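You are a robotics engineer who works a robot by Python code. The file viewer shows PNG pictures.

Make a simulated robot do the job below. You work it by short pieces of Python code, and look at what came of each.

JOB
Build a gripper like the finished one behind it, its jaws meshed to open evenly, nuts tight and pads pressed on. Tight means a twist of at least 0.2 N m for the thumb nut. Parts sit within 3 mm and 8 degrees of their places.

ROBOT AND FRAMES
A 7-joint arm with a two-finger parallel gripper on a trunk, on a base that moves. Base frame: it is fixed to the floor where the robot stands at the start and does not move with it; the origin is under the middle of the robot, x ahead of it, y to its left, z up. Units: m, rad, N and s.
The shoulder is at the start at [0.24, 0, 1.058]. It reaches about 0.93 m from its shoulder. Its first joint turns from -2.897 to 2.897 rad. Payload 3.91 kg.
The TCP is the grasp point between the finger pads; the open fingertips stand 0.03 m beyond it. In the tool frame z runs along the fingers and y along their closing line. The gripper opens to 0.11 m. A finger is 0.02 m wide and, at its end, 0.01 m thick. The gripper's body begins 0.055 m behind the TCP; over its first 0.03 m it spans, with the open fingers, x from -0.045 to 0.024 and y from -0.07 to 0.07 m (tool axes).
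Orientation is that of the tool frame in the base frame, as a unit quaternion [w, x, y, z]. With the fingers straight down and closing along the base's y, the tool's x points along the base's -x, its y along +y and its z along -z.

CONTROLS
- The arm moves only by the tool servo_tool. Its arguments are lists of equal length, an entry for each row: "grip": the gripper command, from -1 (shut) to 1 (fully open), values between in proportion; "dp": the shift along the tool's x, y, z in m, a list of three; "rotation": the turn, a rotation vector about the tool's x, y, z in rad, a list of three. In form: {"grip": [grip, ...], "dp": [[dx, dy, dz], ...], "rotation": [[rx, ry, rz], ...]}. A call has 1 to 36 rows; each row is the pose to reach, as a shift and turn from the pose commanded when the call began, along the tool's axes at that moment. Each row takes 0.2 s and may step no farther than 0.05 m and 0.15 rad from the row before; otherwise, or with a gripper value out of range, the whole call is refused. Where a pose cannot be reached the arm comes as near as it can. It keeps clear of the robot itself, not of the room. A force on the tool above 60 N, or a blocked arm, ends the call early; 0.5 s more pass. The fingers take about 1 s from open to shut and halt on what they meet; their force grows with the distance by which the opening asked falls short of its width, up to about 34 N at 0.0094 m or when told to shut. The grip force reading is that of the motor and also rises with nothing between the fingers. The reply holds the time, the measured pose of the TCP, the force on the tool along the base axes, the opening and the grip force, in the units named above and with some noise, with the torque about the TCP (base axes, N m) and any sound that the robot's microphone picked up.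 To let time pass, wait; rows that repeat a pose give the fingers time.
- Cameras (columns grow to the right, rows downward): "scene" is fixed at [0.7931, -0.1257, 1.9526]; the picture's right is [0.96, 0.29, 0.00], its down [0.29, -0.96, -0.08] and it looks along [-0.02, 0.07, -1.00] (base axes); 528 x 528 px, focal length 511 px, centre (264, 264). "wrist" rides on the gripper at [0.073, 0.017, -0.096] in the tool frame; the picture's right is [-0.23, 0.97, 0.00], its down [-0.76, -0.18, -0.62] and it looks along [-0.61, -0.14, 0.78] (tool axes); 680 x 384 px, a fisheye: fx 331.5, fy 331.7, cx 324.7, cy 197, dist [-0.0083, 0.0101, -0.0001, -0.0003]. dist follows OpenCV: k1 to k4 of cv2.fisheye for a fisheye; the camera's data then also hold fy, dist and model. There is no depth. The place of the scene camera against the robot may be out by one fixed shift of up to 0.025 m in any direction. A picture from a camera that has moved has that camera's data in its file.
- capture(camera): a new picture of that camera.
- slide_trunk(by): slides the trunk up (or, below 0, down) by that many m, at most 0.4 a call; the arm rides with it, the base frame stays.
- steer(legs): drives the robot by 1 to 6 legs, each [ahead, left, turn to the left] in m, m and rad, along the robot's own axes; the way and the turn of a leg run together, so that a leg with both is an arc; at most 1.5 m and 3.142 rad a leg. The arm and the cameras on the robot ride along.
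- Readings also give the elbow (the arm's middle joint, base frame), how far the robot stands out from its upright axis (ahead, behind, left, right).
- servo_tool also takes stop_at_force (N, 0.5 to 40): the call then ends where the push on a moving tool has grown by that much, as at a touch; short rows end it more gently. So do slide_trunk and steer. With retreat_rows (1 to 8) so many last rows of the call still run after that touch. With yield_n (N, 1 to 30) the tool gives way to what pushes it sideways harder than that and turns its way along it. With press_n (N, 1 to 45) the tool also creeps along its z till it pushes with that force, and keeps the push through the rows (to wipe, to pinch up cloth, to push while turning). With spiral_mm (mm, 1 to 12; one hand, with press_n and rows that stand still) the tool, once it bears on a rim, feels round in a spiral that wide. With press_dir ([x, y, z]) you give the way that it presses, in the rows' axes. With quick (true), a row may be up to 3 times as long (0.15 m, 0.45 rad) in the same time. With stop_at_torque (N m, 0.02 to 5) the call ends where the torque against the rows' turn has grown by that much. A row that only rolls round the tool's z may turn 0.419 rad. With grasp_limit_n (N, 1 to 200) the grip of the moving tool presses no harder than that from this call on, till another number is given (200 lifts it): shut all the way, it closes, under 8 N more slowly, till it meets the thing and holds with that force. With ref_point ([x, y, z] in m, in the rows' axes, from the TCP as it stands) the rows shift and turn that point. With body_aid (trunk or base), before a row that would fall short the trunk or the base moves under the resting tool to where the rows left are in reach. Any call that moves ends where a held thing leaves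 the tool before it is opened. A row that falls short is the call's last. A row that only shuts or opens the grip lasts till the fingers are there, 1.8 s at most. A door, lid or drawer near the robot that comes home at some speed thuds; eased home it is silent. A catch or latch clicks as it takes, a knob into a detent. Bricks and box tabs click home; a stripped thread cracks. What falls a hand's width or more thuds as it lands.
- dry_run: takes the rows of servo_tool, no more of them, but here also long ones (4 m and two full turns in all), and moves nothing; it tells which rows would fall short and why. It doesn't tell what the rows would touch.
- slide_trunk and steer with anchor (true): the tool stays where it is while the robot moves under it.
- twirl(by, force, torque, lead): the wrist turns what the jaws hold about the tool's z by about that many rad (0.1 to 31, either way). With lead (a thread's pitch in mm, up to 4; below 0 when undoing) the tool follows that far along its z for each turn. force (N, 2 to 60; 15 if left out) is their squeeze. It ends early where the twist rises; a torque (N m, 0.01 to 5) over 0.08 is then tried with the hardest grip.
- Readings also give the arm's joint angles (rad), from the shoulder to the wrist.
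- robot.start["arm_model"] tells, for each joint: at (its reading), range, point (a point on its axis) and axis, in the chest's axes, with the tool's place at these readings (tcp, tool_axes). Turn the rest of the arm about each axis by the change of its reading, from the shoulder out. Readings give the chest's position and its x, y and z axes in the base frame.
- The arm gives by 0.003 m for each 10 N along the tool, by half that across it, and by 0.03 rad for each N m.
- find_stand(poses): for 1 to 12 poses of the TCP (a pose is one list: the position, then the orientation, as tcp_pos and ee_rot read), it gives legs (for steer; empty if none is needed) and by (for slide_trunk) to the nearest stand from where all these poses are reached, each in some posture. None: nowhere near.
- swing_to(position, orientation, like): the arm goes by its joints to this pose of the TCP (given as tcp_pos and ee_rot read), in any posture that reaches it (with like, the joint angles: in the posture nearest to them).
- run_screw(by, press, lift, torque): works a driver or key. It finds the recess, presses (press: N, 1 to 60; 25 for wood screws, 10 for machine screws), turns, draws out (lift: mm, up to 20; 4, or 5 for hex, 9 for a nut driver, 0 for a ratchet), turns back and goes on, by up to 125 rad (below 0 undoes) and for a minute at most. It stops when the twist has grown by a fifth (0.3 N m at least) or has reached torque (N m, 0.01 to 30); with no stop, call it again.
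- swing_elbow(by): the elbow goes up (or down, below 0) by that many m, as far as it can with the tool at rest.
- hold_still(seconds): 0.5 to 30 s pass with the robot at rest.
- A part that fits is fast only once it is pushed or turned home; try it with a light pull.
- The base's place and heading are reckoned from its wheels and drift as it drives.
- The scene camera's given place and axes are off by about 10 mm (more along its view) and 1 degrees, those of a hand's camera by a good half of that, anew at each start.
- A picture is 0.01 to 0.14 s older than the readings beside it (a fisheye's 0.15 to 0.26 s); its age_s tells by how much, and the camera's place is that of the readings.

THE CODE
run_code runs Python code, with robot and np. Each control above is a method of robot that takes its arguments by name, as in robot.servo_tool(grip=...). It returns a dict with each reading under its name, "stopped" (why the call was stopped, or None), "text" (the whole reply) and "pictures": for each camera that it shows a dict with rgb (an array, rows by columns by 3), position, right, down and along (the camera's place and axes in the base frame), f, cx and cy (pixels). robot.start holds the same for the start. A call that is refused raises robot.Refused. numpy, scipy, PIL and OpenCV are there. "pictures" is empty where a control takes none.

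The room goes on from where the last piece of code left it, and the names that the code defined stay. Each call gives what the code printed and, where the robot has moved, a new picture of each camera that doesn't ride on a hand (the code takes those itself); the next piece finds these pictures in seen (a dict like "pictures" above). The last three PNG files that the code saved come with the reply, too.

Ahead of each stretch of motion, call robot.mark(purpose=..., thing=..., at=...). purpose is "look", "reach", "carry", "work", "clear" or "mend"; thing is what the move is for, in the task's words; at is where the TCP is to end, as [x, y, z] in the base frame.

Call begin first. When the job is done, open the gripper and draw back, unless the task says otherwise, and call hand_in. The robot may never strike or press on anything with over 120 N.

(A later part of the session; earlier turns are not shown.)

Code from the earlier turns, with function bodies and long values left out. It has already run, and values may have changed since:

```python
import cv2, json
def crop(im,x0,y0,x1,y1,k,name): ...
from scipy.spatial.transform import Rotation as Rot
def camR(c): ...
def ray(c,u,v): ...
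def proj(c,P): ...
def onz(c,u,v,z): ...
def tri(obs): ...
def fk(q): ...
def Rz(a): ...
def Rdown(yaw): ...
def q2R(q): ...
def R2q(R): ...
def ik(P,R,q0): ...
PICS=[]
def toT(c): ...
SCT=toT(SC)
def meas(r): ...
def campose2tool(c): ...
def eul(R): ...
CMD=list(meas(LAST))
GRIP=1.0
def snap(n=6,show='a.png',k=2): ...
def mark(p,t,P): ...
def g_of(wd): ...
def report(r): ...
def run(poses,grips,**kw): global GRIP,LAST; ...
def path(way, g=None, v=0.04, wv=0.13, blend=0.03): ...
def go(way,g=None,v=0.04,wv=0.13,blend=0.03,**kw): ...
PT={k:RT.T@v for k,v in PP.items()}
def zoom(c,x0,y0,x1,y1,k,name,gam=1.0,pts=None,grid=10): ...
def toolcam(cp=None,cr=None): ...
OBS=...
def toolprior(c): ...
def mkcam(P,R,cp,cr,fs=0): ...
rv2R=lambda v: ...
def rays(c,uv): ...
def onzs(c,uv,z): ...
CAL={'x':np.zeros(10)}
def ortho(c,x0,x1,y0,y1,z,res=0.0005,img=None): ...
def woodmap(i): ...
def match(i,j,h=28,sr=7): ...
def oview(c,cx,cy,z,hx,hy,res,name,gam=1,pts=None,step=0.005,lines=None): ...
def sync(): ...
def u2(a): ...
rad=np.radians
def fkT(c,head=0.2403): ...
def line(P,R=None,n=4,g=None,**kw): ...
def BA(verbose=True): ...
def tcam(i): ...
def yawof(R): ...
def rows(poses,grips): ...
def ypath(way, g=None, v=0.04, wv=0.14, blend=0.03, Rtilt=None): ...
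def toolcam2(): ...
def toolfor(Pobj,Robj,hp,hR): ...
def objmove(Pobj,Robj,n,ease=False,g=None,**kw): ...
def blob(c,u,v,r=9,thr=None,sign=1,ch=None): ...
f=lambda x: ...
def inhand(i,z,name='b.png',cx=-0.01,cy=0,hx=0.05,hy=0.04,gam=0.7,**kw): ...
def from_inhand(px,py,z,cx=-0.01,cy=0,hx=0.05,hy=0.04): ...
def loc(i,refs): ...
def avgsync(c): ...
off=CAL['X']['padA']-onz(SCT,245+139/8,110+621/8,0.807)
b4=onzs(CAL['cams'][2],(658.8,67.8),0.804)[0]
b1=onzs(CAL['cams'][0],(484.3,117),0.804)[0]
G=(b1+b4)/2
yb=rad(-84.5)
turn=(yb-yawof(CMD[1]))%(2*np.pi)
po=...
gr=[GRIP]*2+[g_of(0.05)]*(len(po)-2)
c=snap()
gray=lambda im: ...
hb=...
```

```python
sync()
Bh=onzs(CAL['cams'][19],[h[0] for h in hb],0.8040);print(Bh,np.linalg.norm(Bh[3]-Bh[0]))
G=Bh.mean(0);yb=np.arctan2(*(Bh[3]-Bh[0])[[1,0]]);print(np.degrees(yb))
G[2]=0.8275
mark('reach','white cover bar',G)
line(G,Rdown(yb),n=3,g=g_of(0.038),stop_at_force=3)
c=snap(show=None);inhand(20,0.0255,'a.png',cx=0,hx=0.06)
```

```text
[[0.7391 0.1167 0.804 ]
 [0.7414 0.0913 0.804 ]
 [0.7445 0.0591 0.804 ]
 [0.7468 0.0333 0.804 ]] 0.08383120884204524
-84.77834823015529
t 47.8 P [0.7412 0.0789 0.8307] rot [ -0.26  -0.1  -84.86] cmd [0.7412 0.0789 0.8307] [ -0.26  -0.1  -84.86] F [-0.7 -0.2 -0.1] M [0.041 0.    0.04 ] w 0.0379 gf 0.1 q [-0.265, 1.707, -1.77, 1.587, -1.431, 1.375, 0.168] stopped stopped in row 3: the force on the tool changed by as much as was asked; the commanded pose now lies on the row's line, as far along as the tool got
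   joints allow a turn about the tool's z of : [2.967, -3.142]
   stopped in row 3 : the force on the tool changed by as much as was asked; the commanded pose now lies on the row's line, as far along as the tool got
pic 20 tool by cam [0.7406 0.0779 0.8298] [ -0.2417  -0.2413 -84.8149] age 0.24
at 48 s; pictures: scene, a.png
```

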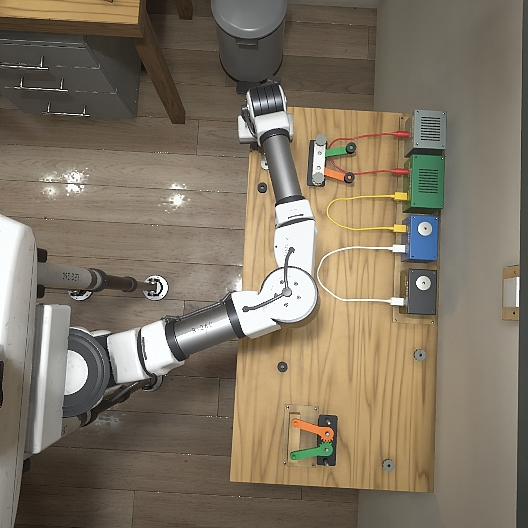

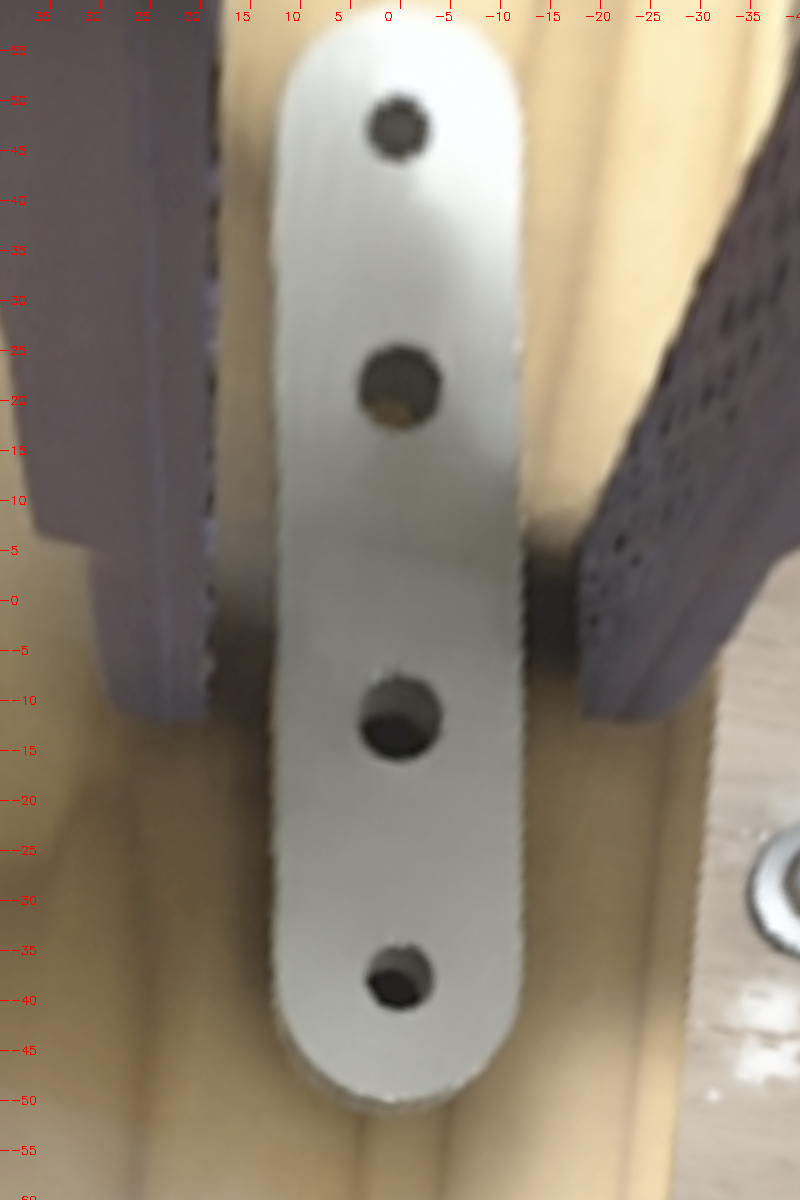

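```python
avgsync(c)
P=CMD[0]-CMD[1][:,0]*0.0046+[0,0,0.0003]
run([(P,CMD[1]),(P,CMD[1])],[g_of(0.032),-1],grasp_limit_n=18)
c=snap(show=None);inhand(21,0.0245,'a.png',cx=0,hx=0.06)
mark('carry','white cover bar',CMD[0]+[0,0,0.015])
line(CMD[0]+[0,0,0.015],n=3)
c=snap(show=None);inhand(22,0.0245,'b.png',cx=0,hx=0.06)
```

```text
t 49.0 P [0.7409 0.0743 0.8301] rot [ -0.12   0.01 -84.86] cmd [0.7413 0.0738 0.8306] [ -0.25  -0.17 -84.83] F [-0.3 -0.2 -0.4] M [-0.017  0.014  0.   ] w 0.0232 gf 15.3 q [-0.253, 1.709, -1.77, 1.602, -1.433, 1.372, 0.171] stopped None
   joints allow a turn about the tool's z of : [2.967, -3.142]
pic 21 tool by cam [0.7414 0.0731 0.8295] [ -0.0956  -0.0187 -84.9129] age 0.219
t 50.0 P [0.7428 0.0744 0.8454] rot [ -0.12   0.01 -84.86] cmd [0.7413 0.0738 0.8456] [ -0.25  -0.17 -84.83] F [ 0.2 -0.5 -0.2] M [-0.012 -0.007  0.04 ] w 0.0232 gf 15.7 q [-0.251, 1.73, -1.749, 1.6, -1.414, 1.393, 0.168] stopped None
   joints allow a turn about the tool's z of : [2.967, -3.142]
pic 22 tool by cam [0.7415 0.0749 0.8456] [ -0.0537  -0.0362 -84.9819] age 0.233
at 50 s; pictures: scene, a.png, b.png
```

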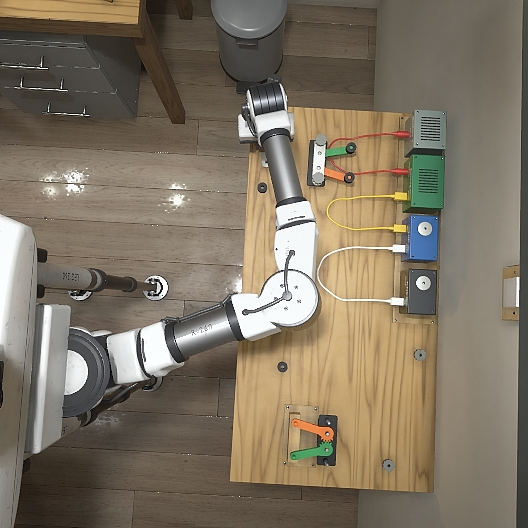

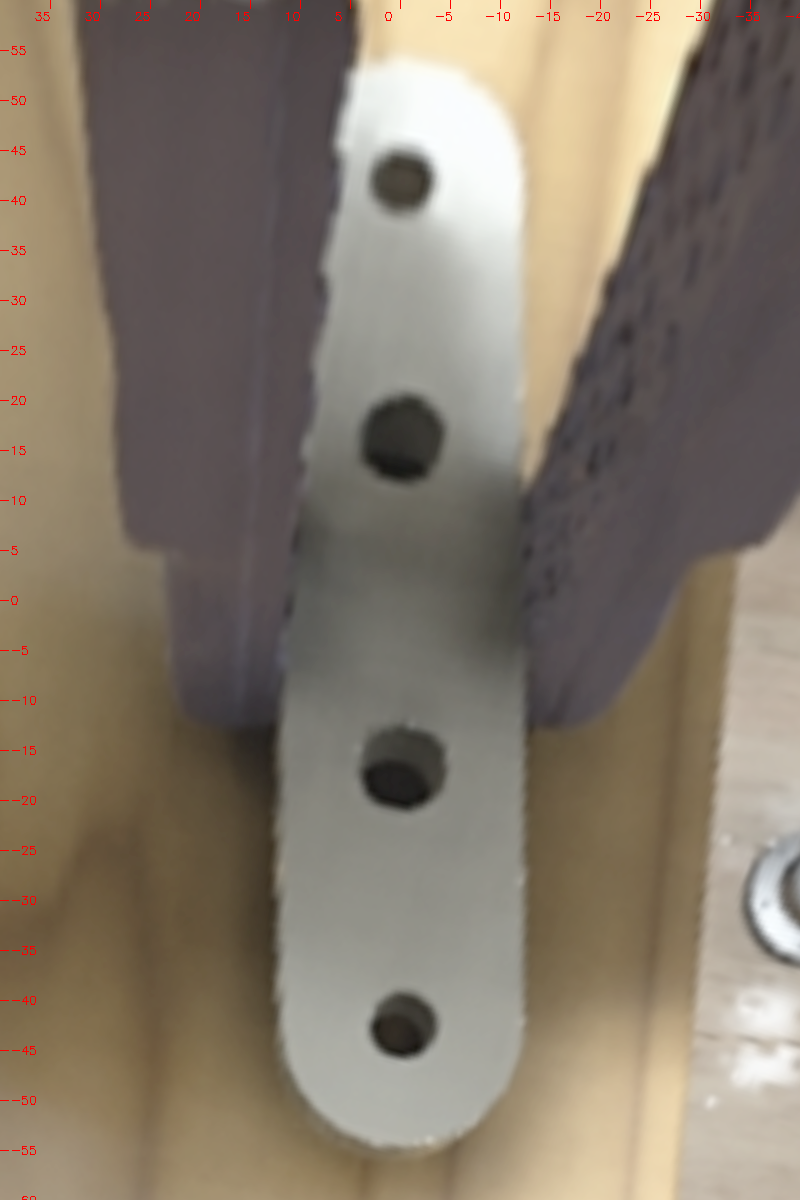

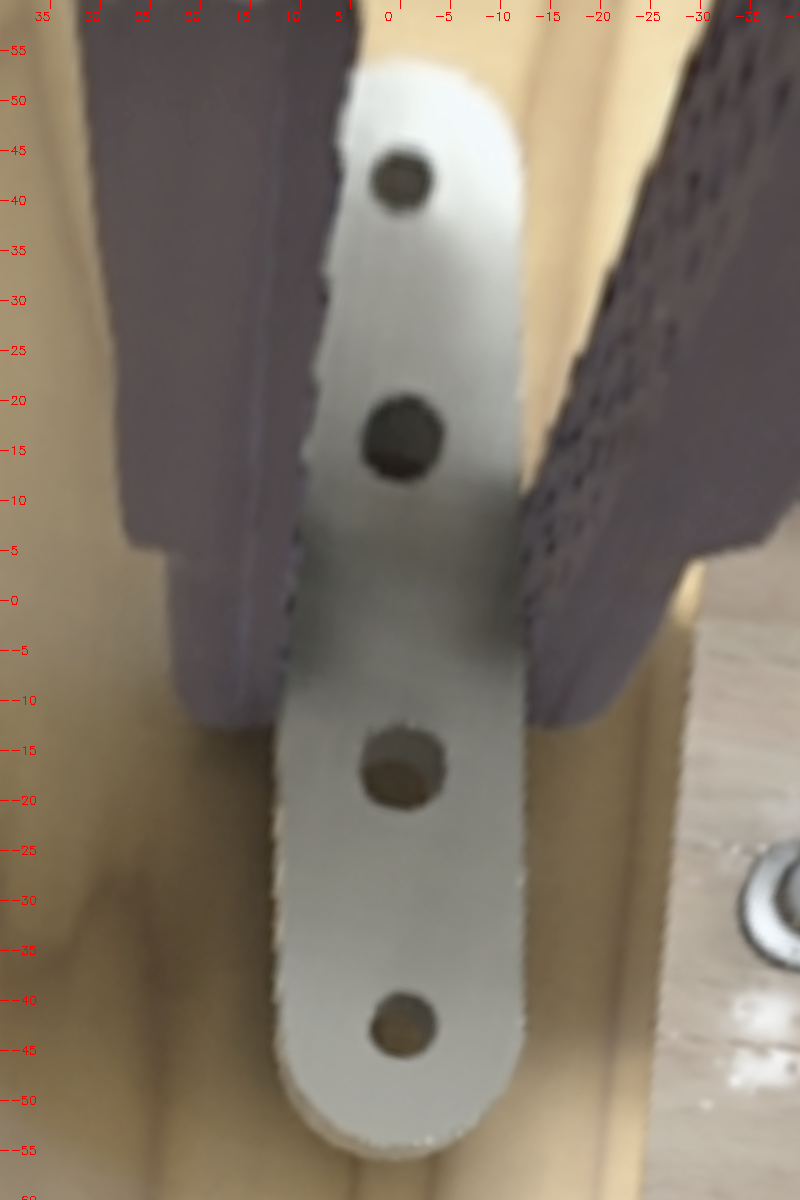

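```python
def ease(pl,fr=(0.3,0.06)):
    po,gr=pl;(Pa,Ra),(Pb,Rb)=po[-2],po[-1];d=np.linalg.norm(Pa-Pb)
    rv=Rot.from_matrix(Ra@Rb.T).as_rotvec();ex=[]
    for L in (0.004,0.0006):
        if d>1.8*L: t=L/d;ex.append((Pb+(Pa-Pb)*t,rv2R(rv*t)@Rb))
    return po[:-1]+ex+po[-1:],list(gr)+[gr[-1]]*len(ex)
kw=dict(cx=0.0,cy=-0.02,hx=0.06,hy=0.06)
# picks from the picture with both jaws down
c18=PICS[18]
zoom(c18,130,60,400,250,5,'c.png',0.7)
hp=np.array([0.0007,-0.0002,0.0238]);hR=np.eye(3)
S1,S2=CAL['X']['s1'],CAL['X']['s2'];BC=(S1+S2+CAL['X']['p1']+CAL['X']['p2'])/4;yB=np.arctan2(*(S2-S1)[[1,0]]);print(BC,np.degrees(yB))
H,RH=toolfor(np.r_[BC[:2],0.870],Rdown(yB),hp,hR)
turn=yB-yawof(CMD[1])
pl=ease(ypath([(np.r_[CMD[0][:2]*0.95+H[:2]*0.05,0.895],0),(np.r_[CMD[0][:2]*0.03+H[:2]*0.97,0.925],turn),(H,turn)],v=0.04,blend=0.04))
print(len(pl[0]),robot.dry_run(**rows(*pl))['text'],np.array([p_[0] for p_ in pl[0][-7:]]))
mark('carry','white cover bar',H)
run(*pl)
c=snap();inhand(23,0.0245,'b.png',cx=0,hx=0.06)
```

```text
[ 0.9006 -0.5618  0.8495] -90.55465926209516
21 every row is in reach [[ 0.872  -0.4476  0.9201]
 [ 0.8814 -0.4853  0.922 ]
 [ 0.8909 -0.523   0.924 ]
 [ 0.8982 -0.5524  0.9102]
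 [ 0.9002 -0.5604  0.8972]
 [ 0.9007 -0.5622  0.8943]
 [ 0.9008 -0.5625  0.8938]]
t 54.4 P [ 0.9024 -0.5628  0.8901] rot [  0.44   0.46 -90.26] cmd [ 0.9008 -0.5625  0.8938] [ -0.    -0.   -90.55] F [ 0.2  0.7 -0.2] M [ 0.007 -0.012  0.02 ] w 0.0232 gf 15.2 q [1.323, 1.74, -1.595, 1.92, -1.412, 1.485, -0.974] stopped None
   joints allow a turn about the tool's z of : [4.014, -1.92]
pic 23 tool by cam [ 0.9021 -0.5632  0.8901] [  0.4443   0.2843 -90.4058] age 0.236
at 54 s; pictures: scene, c.png, a.png, b.png
```

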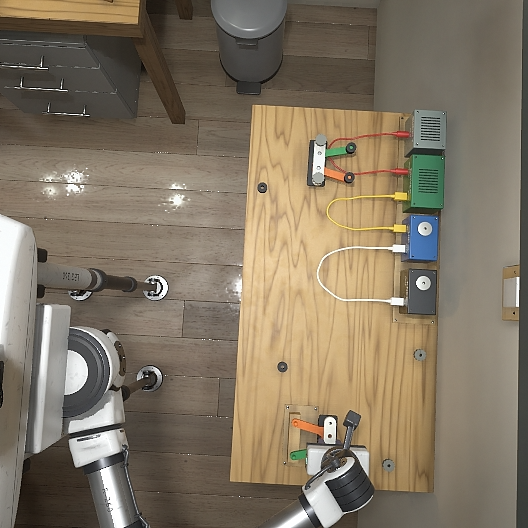

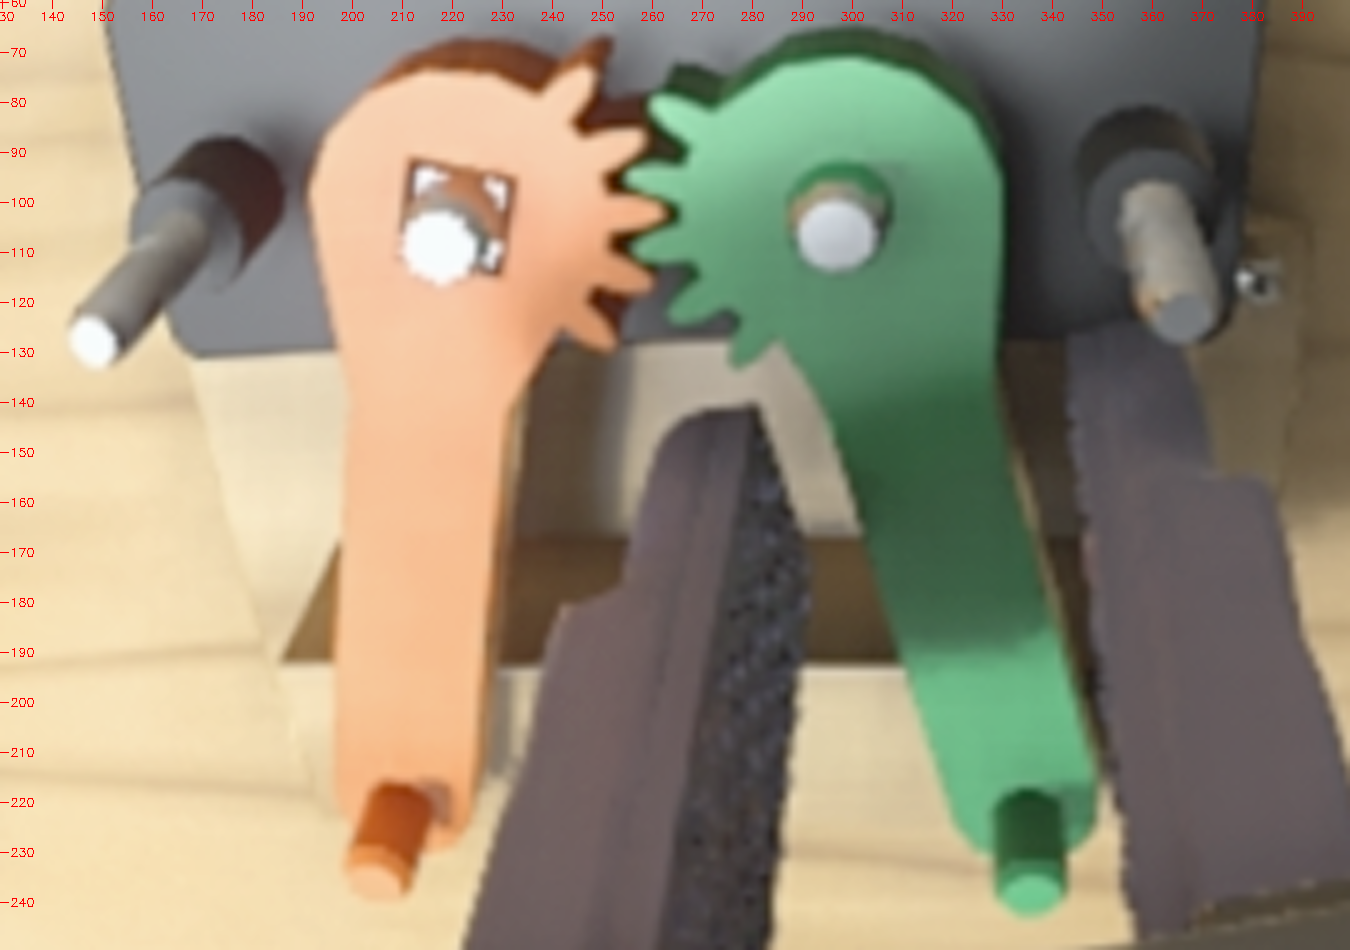

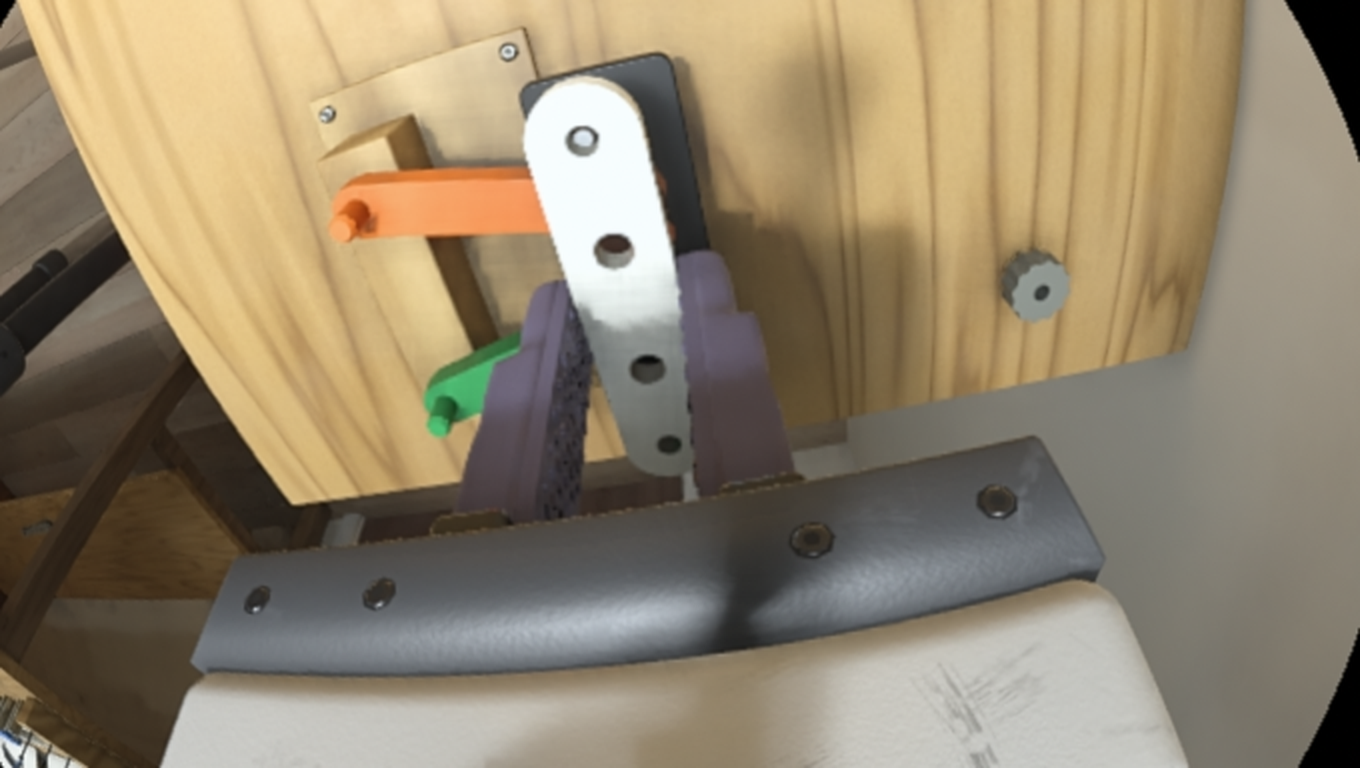

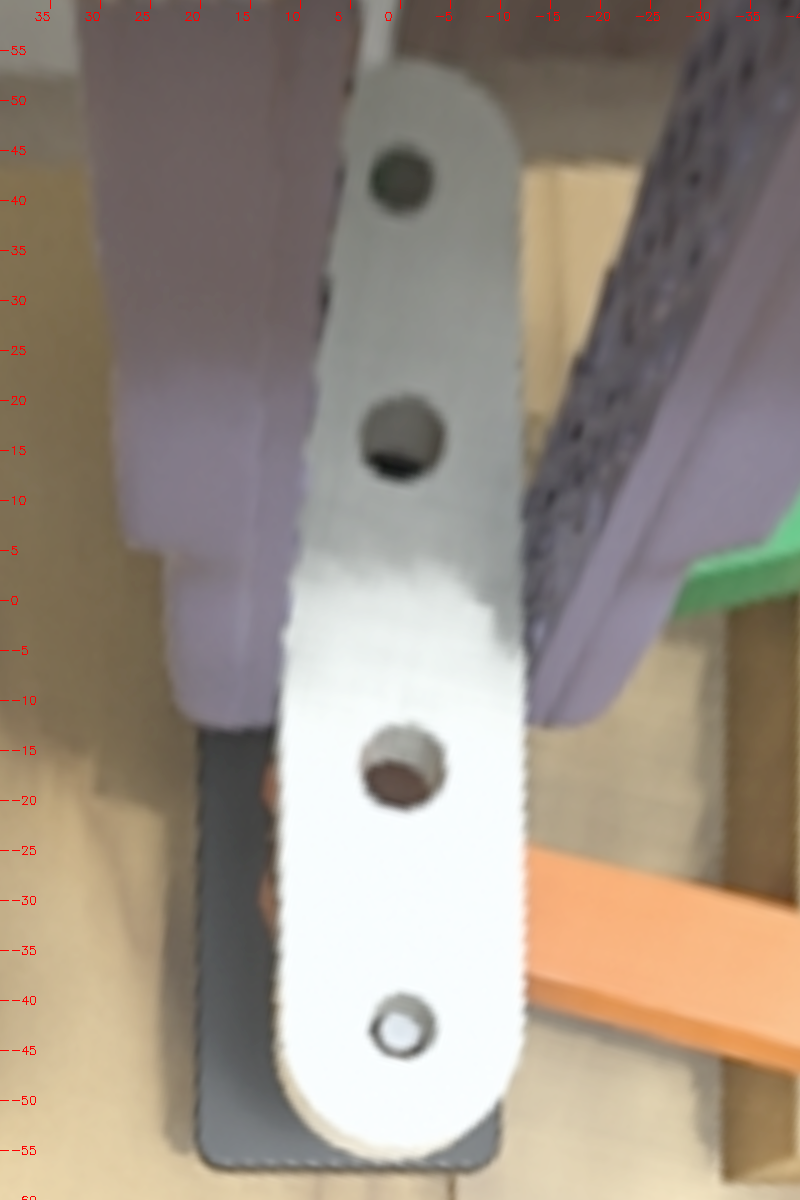

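```python
for k,uv in dict(p1=(217.5,109),p2=(297,106.3),s1=(148.2,127.8),s2=(366,123),op=(205,235.8),sc4=(381.3,115.5)).items(): OBS[k][18]=uv
OBS['gp']={18:(335.7,238.3),23:(219,214.3)}
OBS['op'][23]=(171,115.3);OBS['sc1'][23]=(163,57);OBS['sc2'][23]=(253.8,25.3);OBS['nutB']={2:(92,253),23:(520.5,146)}
loc(23,[2,6,7,15])
for k in ['p1','p2','s1','s2','op','gp','nutB']: print(k,CAL['X'][k])
sync();print('bar',CMD[0]+CMD[1]@hp,np.degrees(yawof(CMD[1]@hR)),(CMD[1]@hR)[:,2])
circ=lambda P,r,n=16:np.array([np.array(P)+[r*np.cos(a),r*np.sin(a),0] for a in np.arange(n)*2*np.pi/n])
cc=CAL['cams'][23]
zoom(c,150,10,330,230,6,'a.png',0.9,pts=proj(cc,np.r_[[CAL['X'][k] for k in ['sc1','sc2','op','gp']],circ(CAL['X']['s1'],0.002)]))
zoom(c,485,110,550,175,12,'b.png',0.8)
```

```text
(2, 23) 13 [-0.3043 -0.5731]
(6, 23) 8 [ 0.0022 -0.6722]
(7, 23) 0 None
(15, 23) 1 [-0.0289 -0.1802]
(2, 23) 13 [-0.0028 -0.8472]
(6, 23) 8 [-0.011  -0.5466]
(7, 23) 0 None
(15, 23) 1 [0.0353 0.0362]
cal [ 5.02  3.44 -8.99 -8.56 -7.83 -6.76 -0.64  0.12  0.88 -1.91] 
sd  [0.26 0.16 0.42 0.67 0.73 0.92 0.54 0.08 0.15 0.43] rms [0.95, 0.64, 0.37]
[[ 0.    0.   -0.   -0.   -0.   -0.  ]
 [-0.   -0.    0.    0.    0.    0.  ]
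 [ 0.06  1.28 -1.    0.05  0.47  1.18]]
tool [ 0.9023 -0.5617  0.8891] [  0.4225   0.3959 -90.2676]
p1 [ 0.9009 -0.5459  0.8432]
p2 [ 0.9006 -0.5785  0.8428]
s1 [ 0.901  -0.5199  0.8567]
s2 [ 0.9002 -0.6042  0.8571]
op [ 0.8338 -0.5276  0.8488]
gp [ 0.8331 -0.5954  0.8495]
nutB [ 1.0372 -0.6112  0.8143]
bar [ 0.9021 -0.5608  0.8653] -90.26817230742259 [ 0.0003  0.0091 -1.    ]
at 54 s; pictures: a.png, b.png
```

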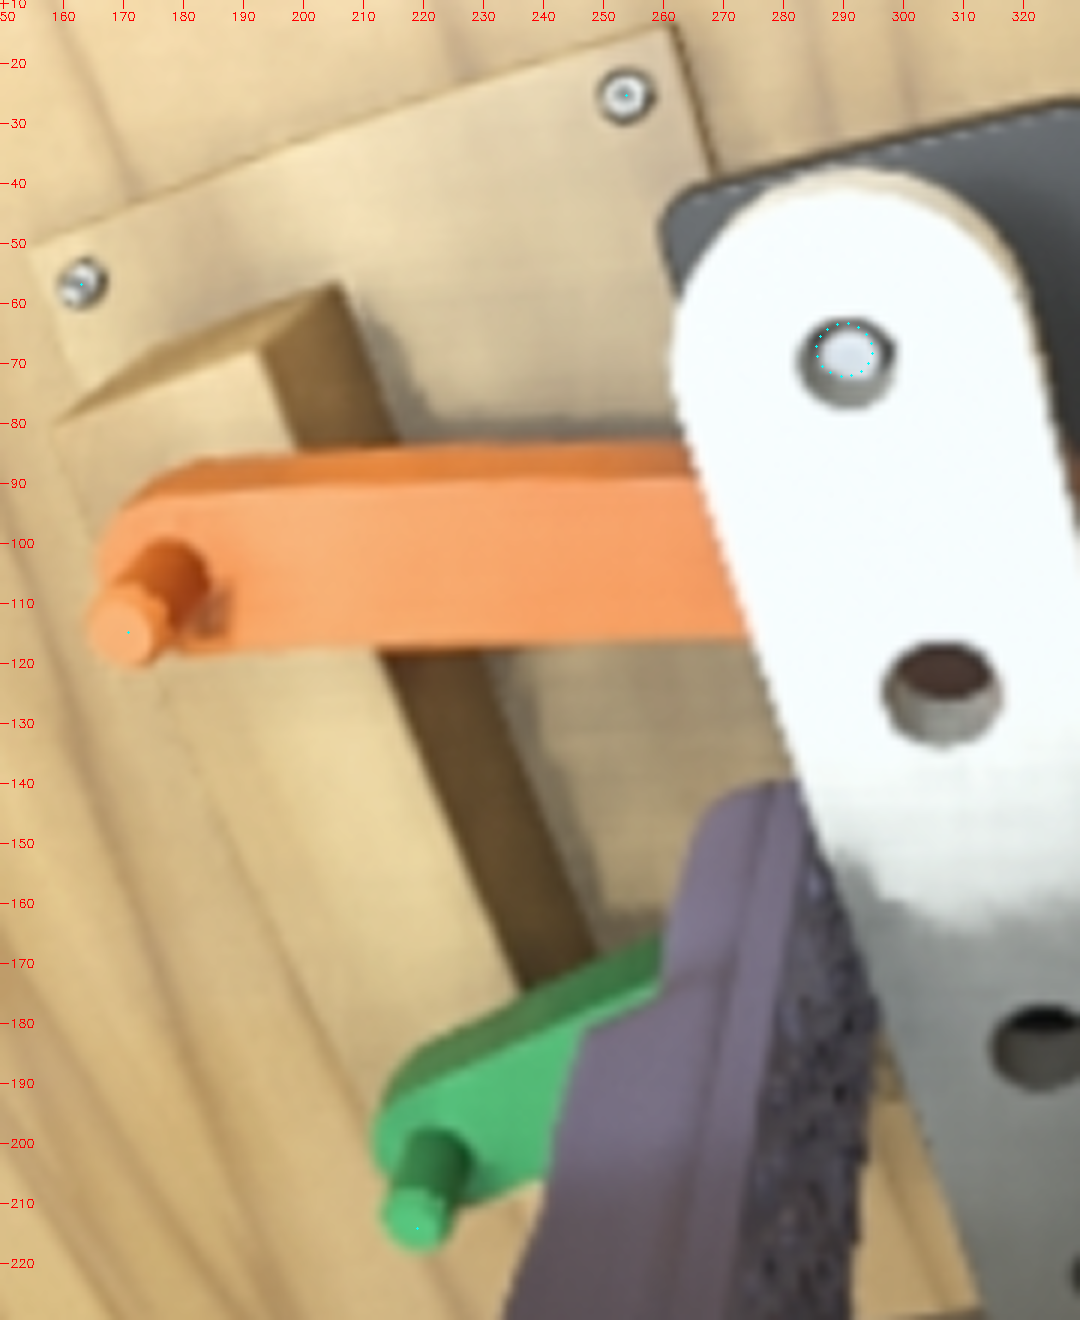

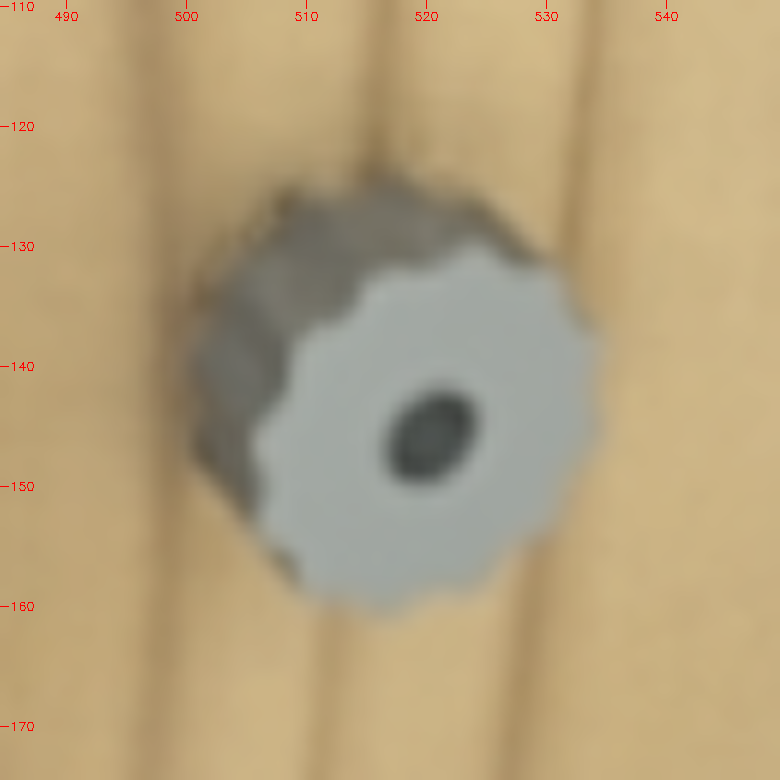

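```python
OBS['s1'][23]=(291.2,68.2);BA(False);sync()
S1,S2=CAL['X']['s1'],CAL['X']['s2'];BC=(S1+S2+CAL['X']['p1']+CAL['X']['p2'])/4;yB=np.arctan2(*(S2-S1)[[1,0]])
cur=CMD[0]+CMD[1]@hp;print(cur,BC,np.degrees(yB))
mark('carry','white cover bar',toolfor(np.r_[BC[:2],0.845],Rdown(yB),hp,hR)[0])
zs=[cur[2]]+list(np.linspace(cur[2]-0.0005,0.842,9))
run([toolfor(np.r_[BC[:2],z],Rdown(yB),hp,hR) for z in zs],[-1]*len(zs),stop_at_force=3)
print('bar top',CMD[0]+CMD[1]@hp)
c=snap();inhand(24,0.0245,'b.png',cx=0,hx=0.06,gam=1)
```

```text
[ 0.902  -0.5607  0.8653] [ 0.9007 -0.5622  0.85  ] -90.58490020662371
t 55.8 P [ 0.9007 -0.5644  0.8907] rot [ -0.01  -0.13 -90.84] cmd [ 0.9007 -0.5644  0.8907] [ -0.01  -0.13 -90.84] F [-0.4 -0.5  0.3] M [0.014 0.017 0.   ] w 0.0232 gf 15.2 q [1.325, 1.744, -1.6, 1.927, -1.419, 1.484, -0.962] stopped stopped in row 4: the force on the tool changed by as much as was asked; the commanded pose now lies on the row's line, as far along as the tool got
   joints allow a turn about the tool's z of : [4.014, -1.92]
   stopped in row 4 : the force on the tool changed by as much as was asked; the commanded pose now lies on the row's line, as far along as the tool got
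bar top [ 0.9006 -0.5637  0.8669]
pic 24 tool by cam [ 0.902  -0.5635  0.889 ] [  0.0304  -0.0985 -90.8512] age 0.225
at 56 s; pictures: scene, a.png, b.png
```

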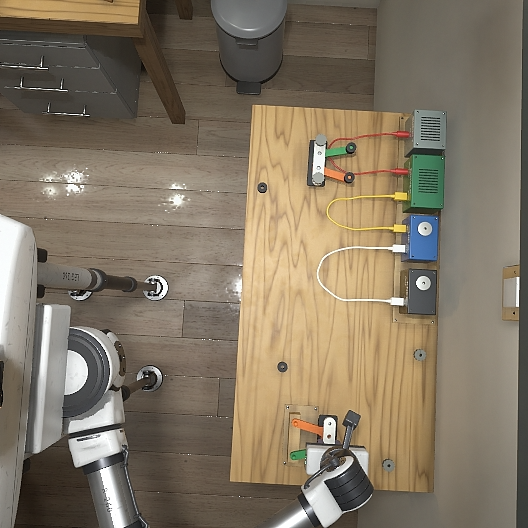

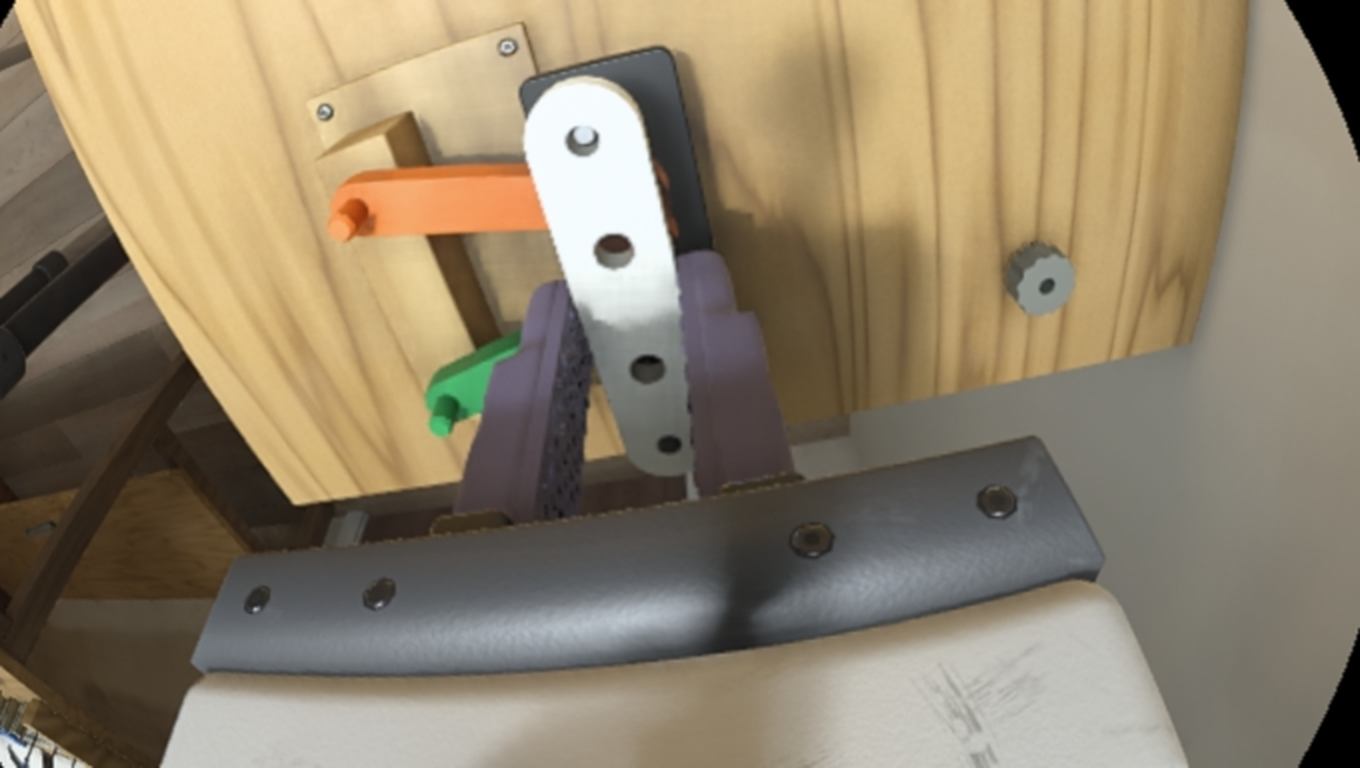

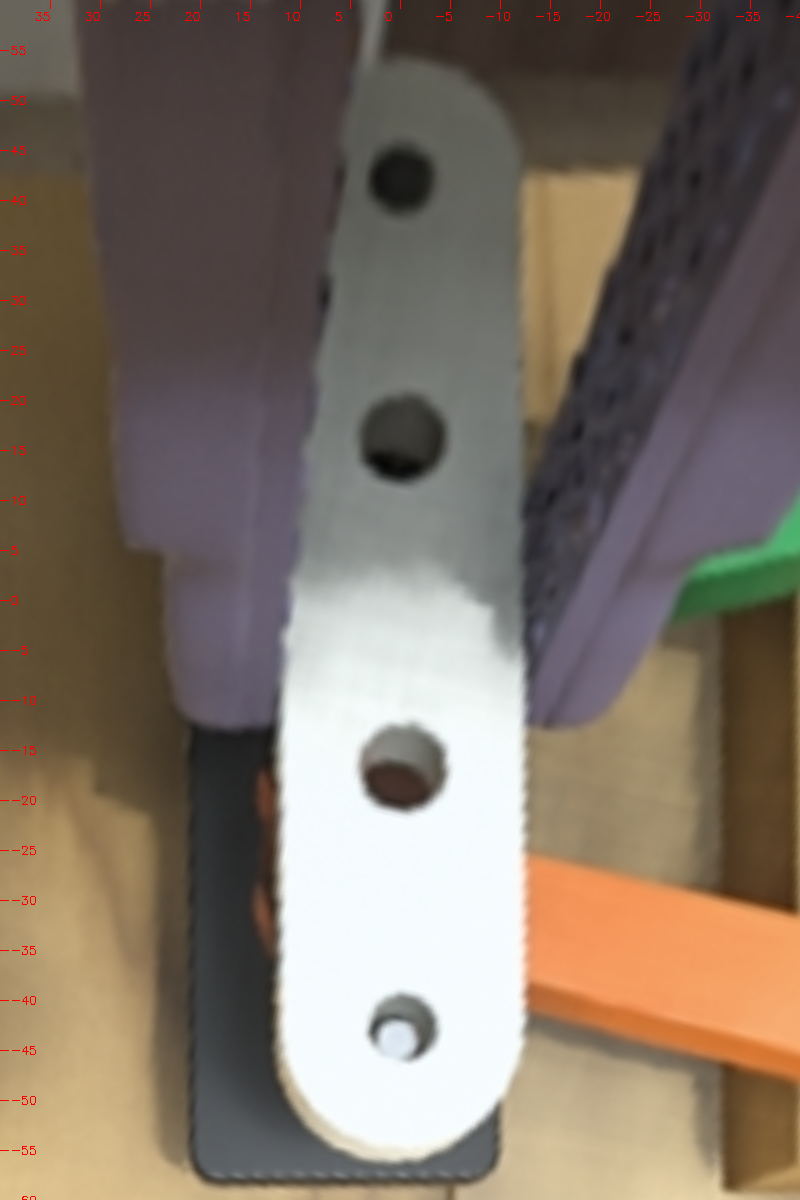

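```python
def track(k,i,j,r=7):
    u,v=OBS[k][i];g=lambda n:cv2.cvtColor(PICS[n]['rgb'],cv2.COLOR_RGB2GRAY)
    a=cv2.getRectSubPix(PICS[i]['rgb'].astype(np.float32),(2*r+1,2*r+1),(float(u),float(v)))
    cj=mkcam(*toolprior(PICS[j]),CAL['cp'],CAL['cr'],CAL['fs']);p0=proj(cj,CAL['X'][k])[0];sr=8
    b=cv2.getRectSubPix(PICS[j]['rgb'].astype(np.float32),(2*(r+sr)+1,)*2,(float(p0[0]),float(p0[1])))
    cc=cv2.resize(cv2.matchTemplate(b,a,cv2.TM_CCOEFF_NORMED),None,fx=10,fy=10,interpolation=cv2.INTER_LANCZOS4)
    y,x=np.unravel_index(cc.argmax(),cc.shape);OBS[k][j]=(p0[0]+(x+.5)/10-.5-sr,p0[1]+(y+.5)/10-.5-sr);return round(float(cc.max()),2)
print([track(k,23,24) for k in ['sc1','sc2','op','gp','nutB']])
OBS['s1'][24]=from_inhand(395,1040,0.0245,cx=0,hx=0.06)
loc(24,[23])
sync();tc=toolcam2()
for k in ['s1','p1','p2','s2']: print(k,CMD[1].T@(CAL['X'][k]-CMD[0])*1e3)
hu=[from_inhand(x,y,0.0245,cx=0,hx=0.06) for x,y in [(403,1027),(403,767),(402.5,438),(402,178)]]
print(onzs(tc,hu,0.0238)*1e3)
H4=onzs(tc,hu,0.0238)
zoom(c,275,55,305,85,30,'a.png',1.0,pts=proj(tc,np.r_[circ(H4[0],0.0032,24),circ(H4[0]+[0,0,0.008],0.0032,24)]))
oview(CAL['cams'][18],0.90,-0.604,0.8375,0.015,0.015,0.00004,'b.png',0.6)
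oview(CAL['cams'][24],0.89,-0.54,0.8265,0.045,0.045,0.0001,'c.png',0.8)
```

```text
[0.93, 0.95, 0.99, 1.0, 1.0]
(23, 24) 49 [-0.0799 -0.0342]
(23, 24) 49 [-0.0091 -0.0543]
cal [ 5.22  3.44 -9.23 -8.65 -8.11 -7.02 -0.56  0.14  0.96 -1.63] 
sd  [0.25 0.15 0.41 0.64 0.71 0.91 0.53 0.08 0.14 0.42] rms [0.96, 0.64, 0.36]
[[ 0.   -0.    0.    0.    0.    0.  ]
 [-0.11  1.21 -0.81 -0.9  -0.67  1.41]
 [-0.27  1.16 -1.9   0.03 -0.52  1.75]]
tool [ 0.9011 -0.5628  0.888 ] [  0.033   -0.1343 -90.7441]
s1 [42.6698 -0.5898 30.7555]
p1 [16.728  -0.4645 44.4175]
p2 [-15.8796  -0.323   44.8895]
s2 [-41.5863  -0.3696  30.5845]
[[ 42.8927  -0.1884  23.8   ]
 [ 17.0325  -0.1884  23.8   ]
 [-15.6905  -0.1387  23.8   ]
 [-41.5506  -0.089   23.8   ]]
at 56 s; pictures: a.png, b.png, c.png
```

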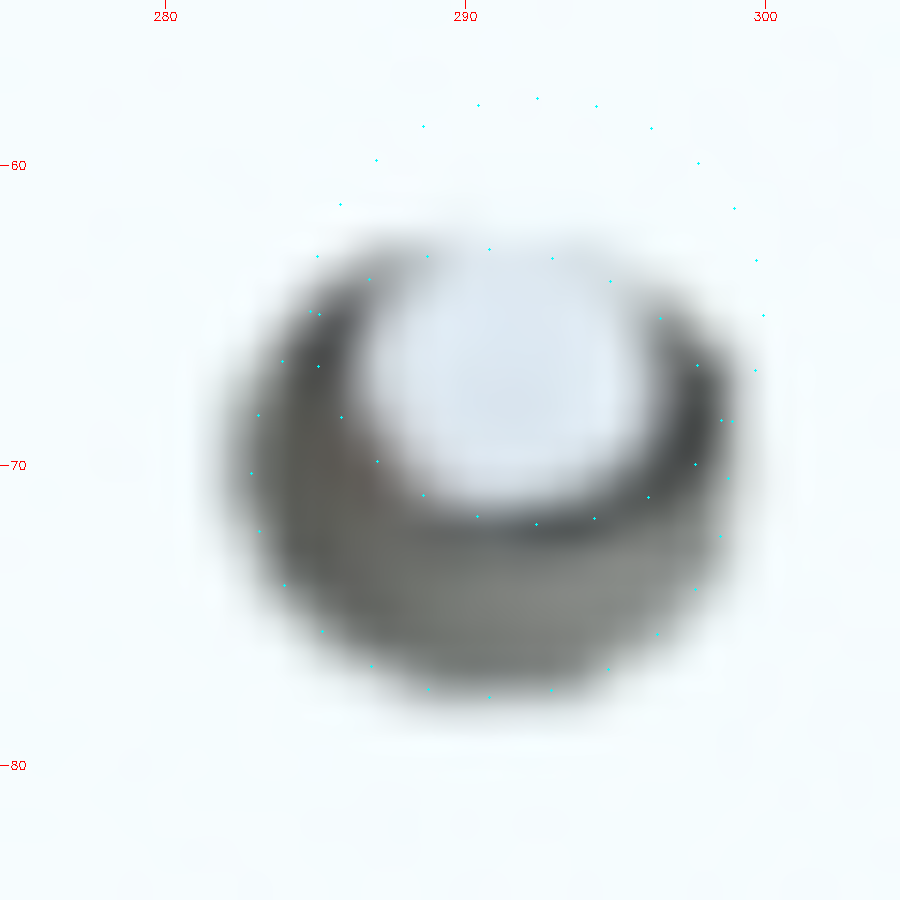

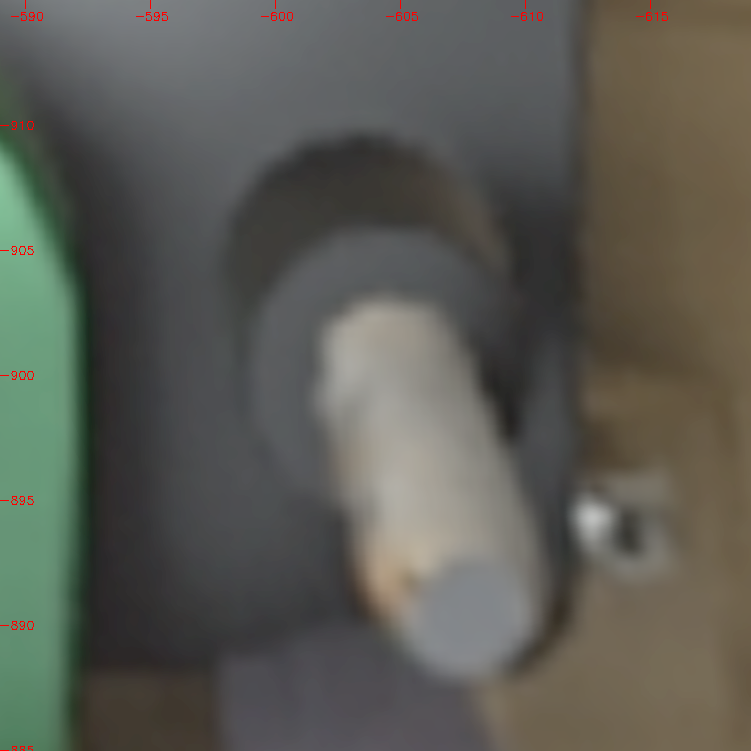

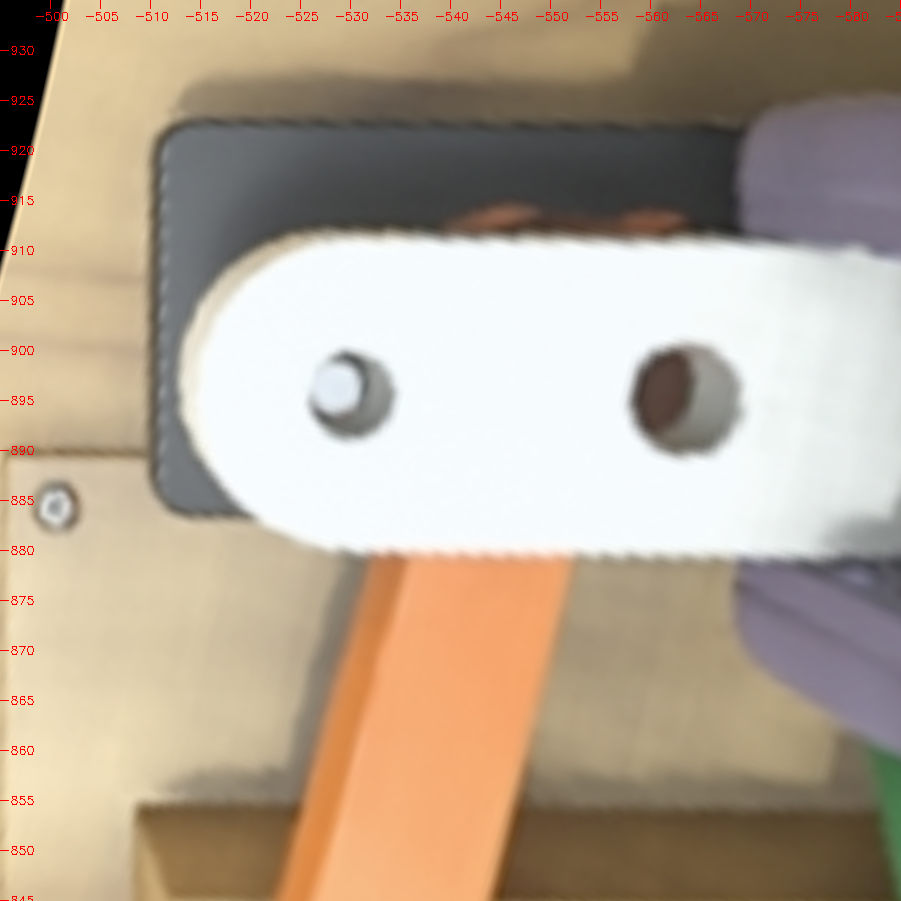

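```python
P=CMD[0]+CMD[1]@np.array([-0.0004,-0.00035,0]);R=CMD[1]
run([(P-[0,0,dz],R) for dz in [0,0.001,0.002,0.004,0.007,0.010,0.013,0.016,0.018,0.020,0.022]],[-1]*11,stop_at_force=5)
print('bar top',CMD[0]+CMD[1]@hp)
c=snap();inhand(25,0.0245,'b.png',cx=0,hx=0.06,gam=1)
```

```text
t 58.6 P [ 0.9007 -0.5631  0.8701] rot [ -0.01  -0.13 -90.84] cmd [ 0.9007 -0.5631  0.8701] [ -0.01  -0.13 -90.84] F [ 0.1  1.  -0.3] M [-0.019  0.005 -0.01 ] w 0.0232 gf 14.8 q [1.323, 1.721, -1.634, 1.93, -1.452, 1.461, -0.956] stopped stopped in row 11: the force on the tool changed by as much as was asked; the commanded pose now lies on the row's line, as far along as the tool got
   joints allow a turn about the tool's z of : [4.014, -1.92]
   stopped in row 11 : the force on the tool changed by as much as was asked; the commanded pose now lies on the row's line, as far along as the tool got
bar top [ 0.9006 -0.5625  0.8463]
pic 25 tool by cam [ 0.9014 -0.5631  0.8712] [  0.089   -0.1155 -90.811 ] age 0.216
at 59 s; pictures: scene, a.png, b.png
```

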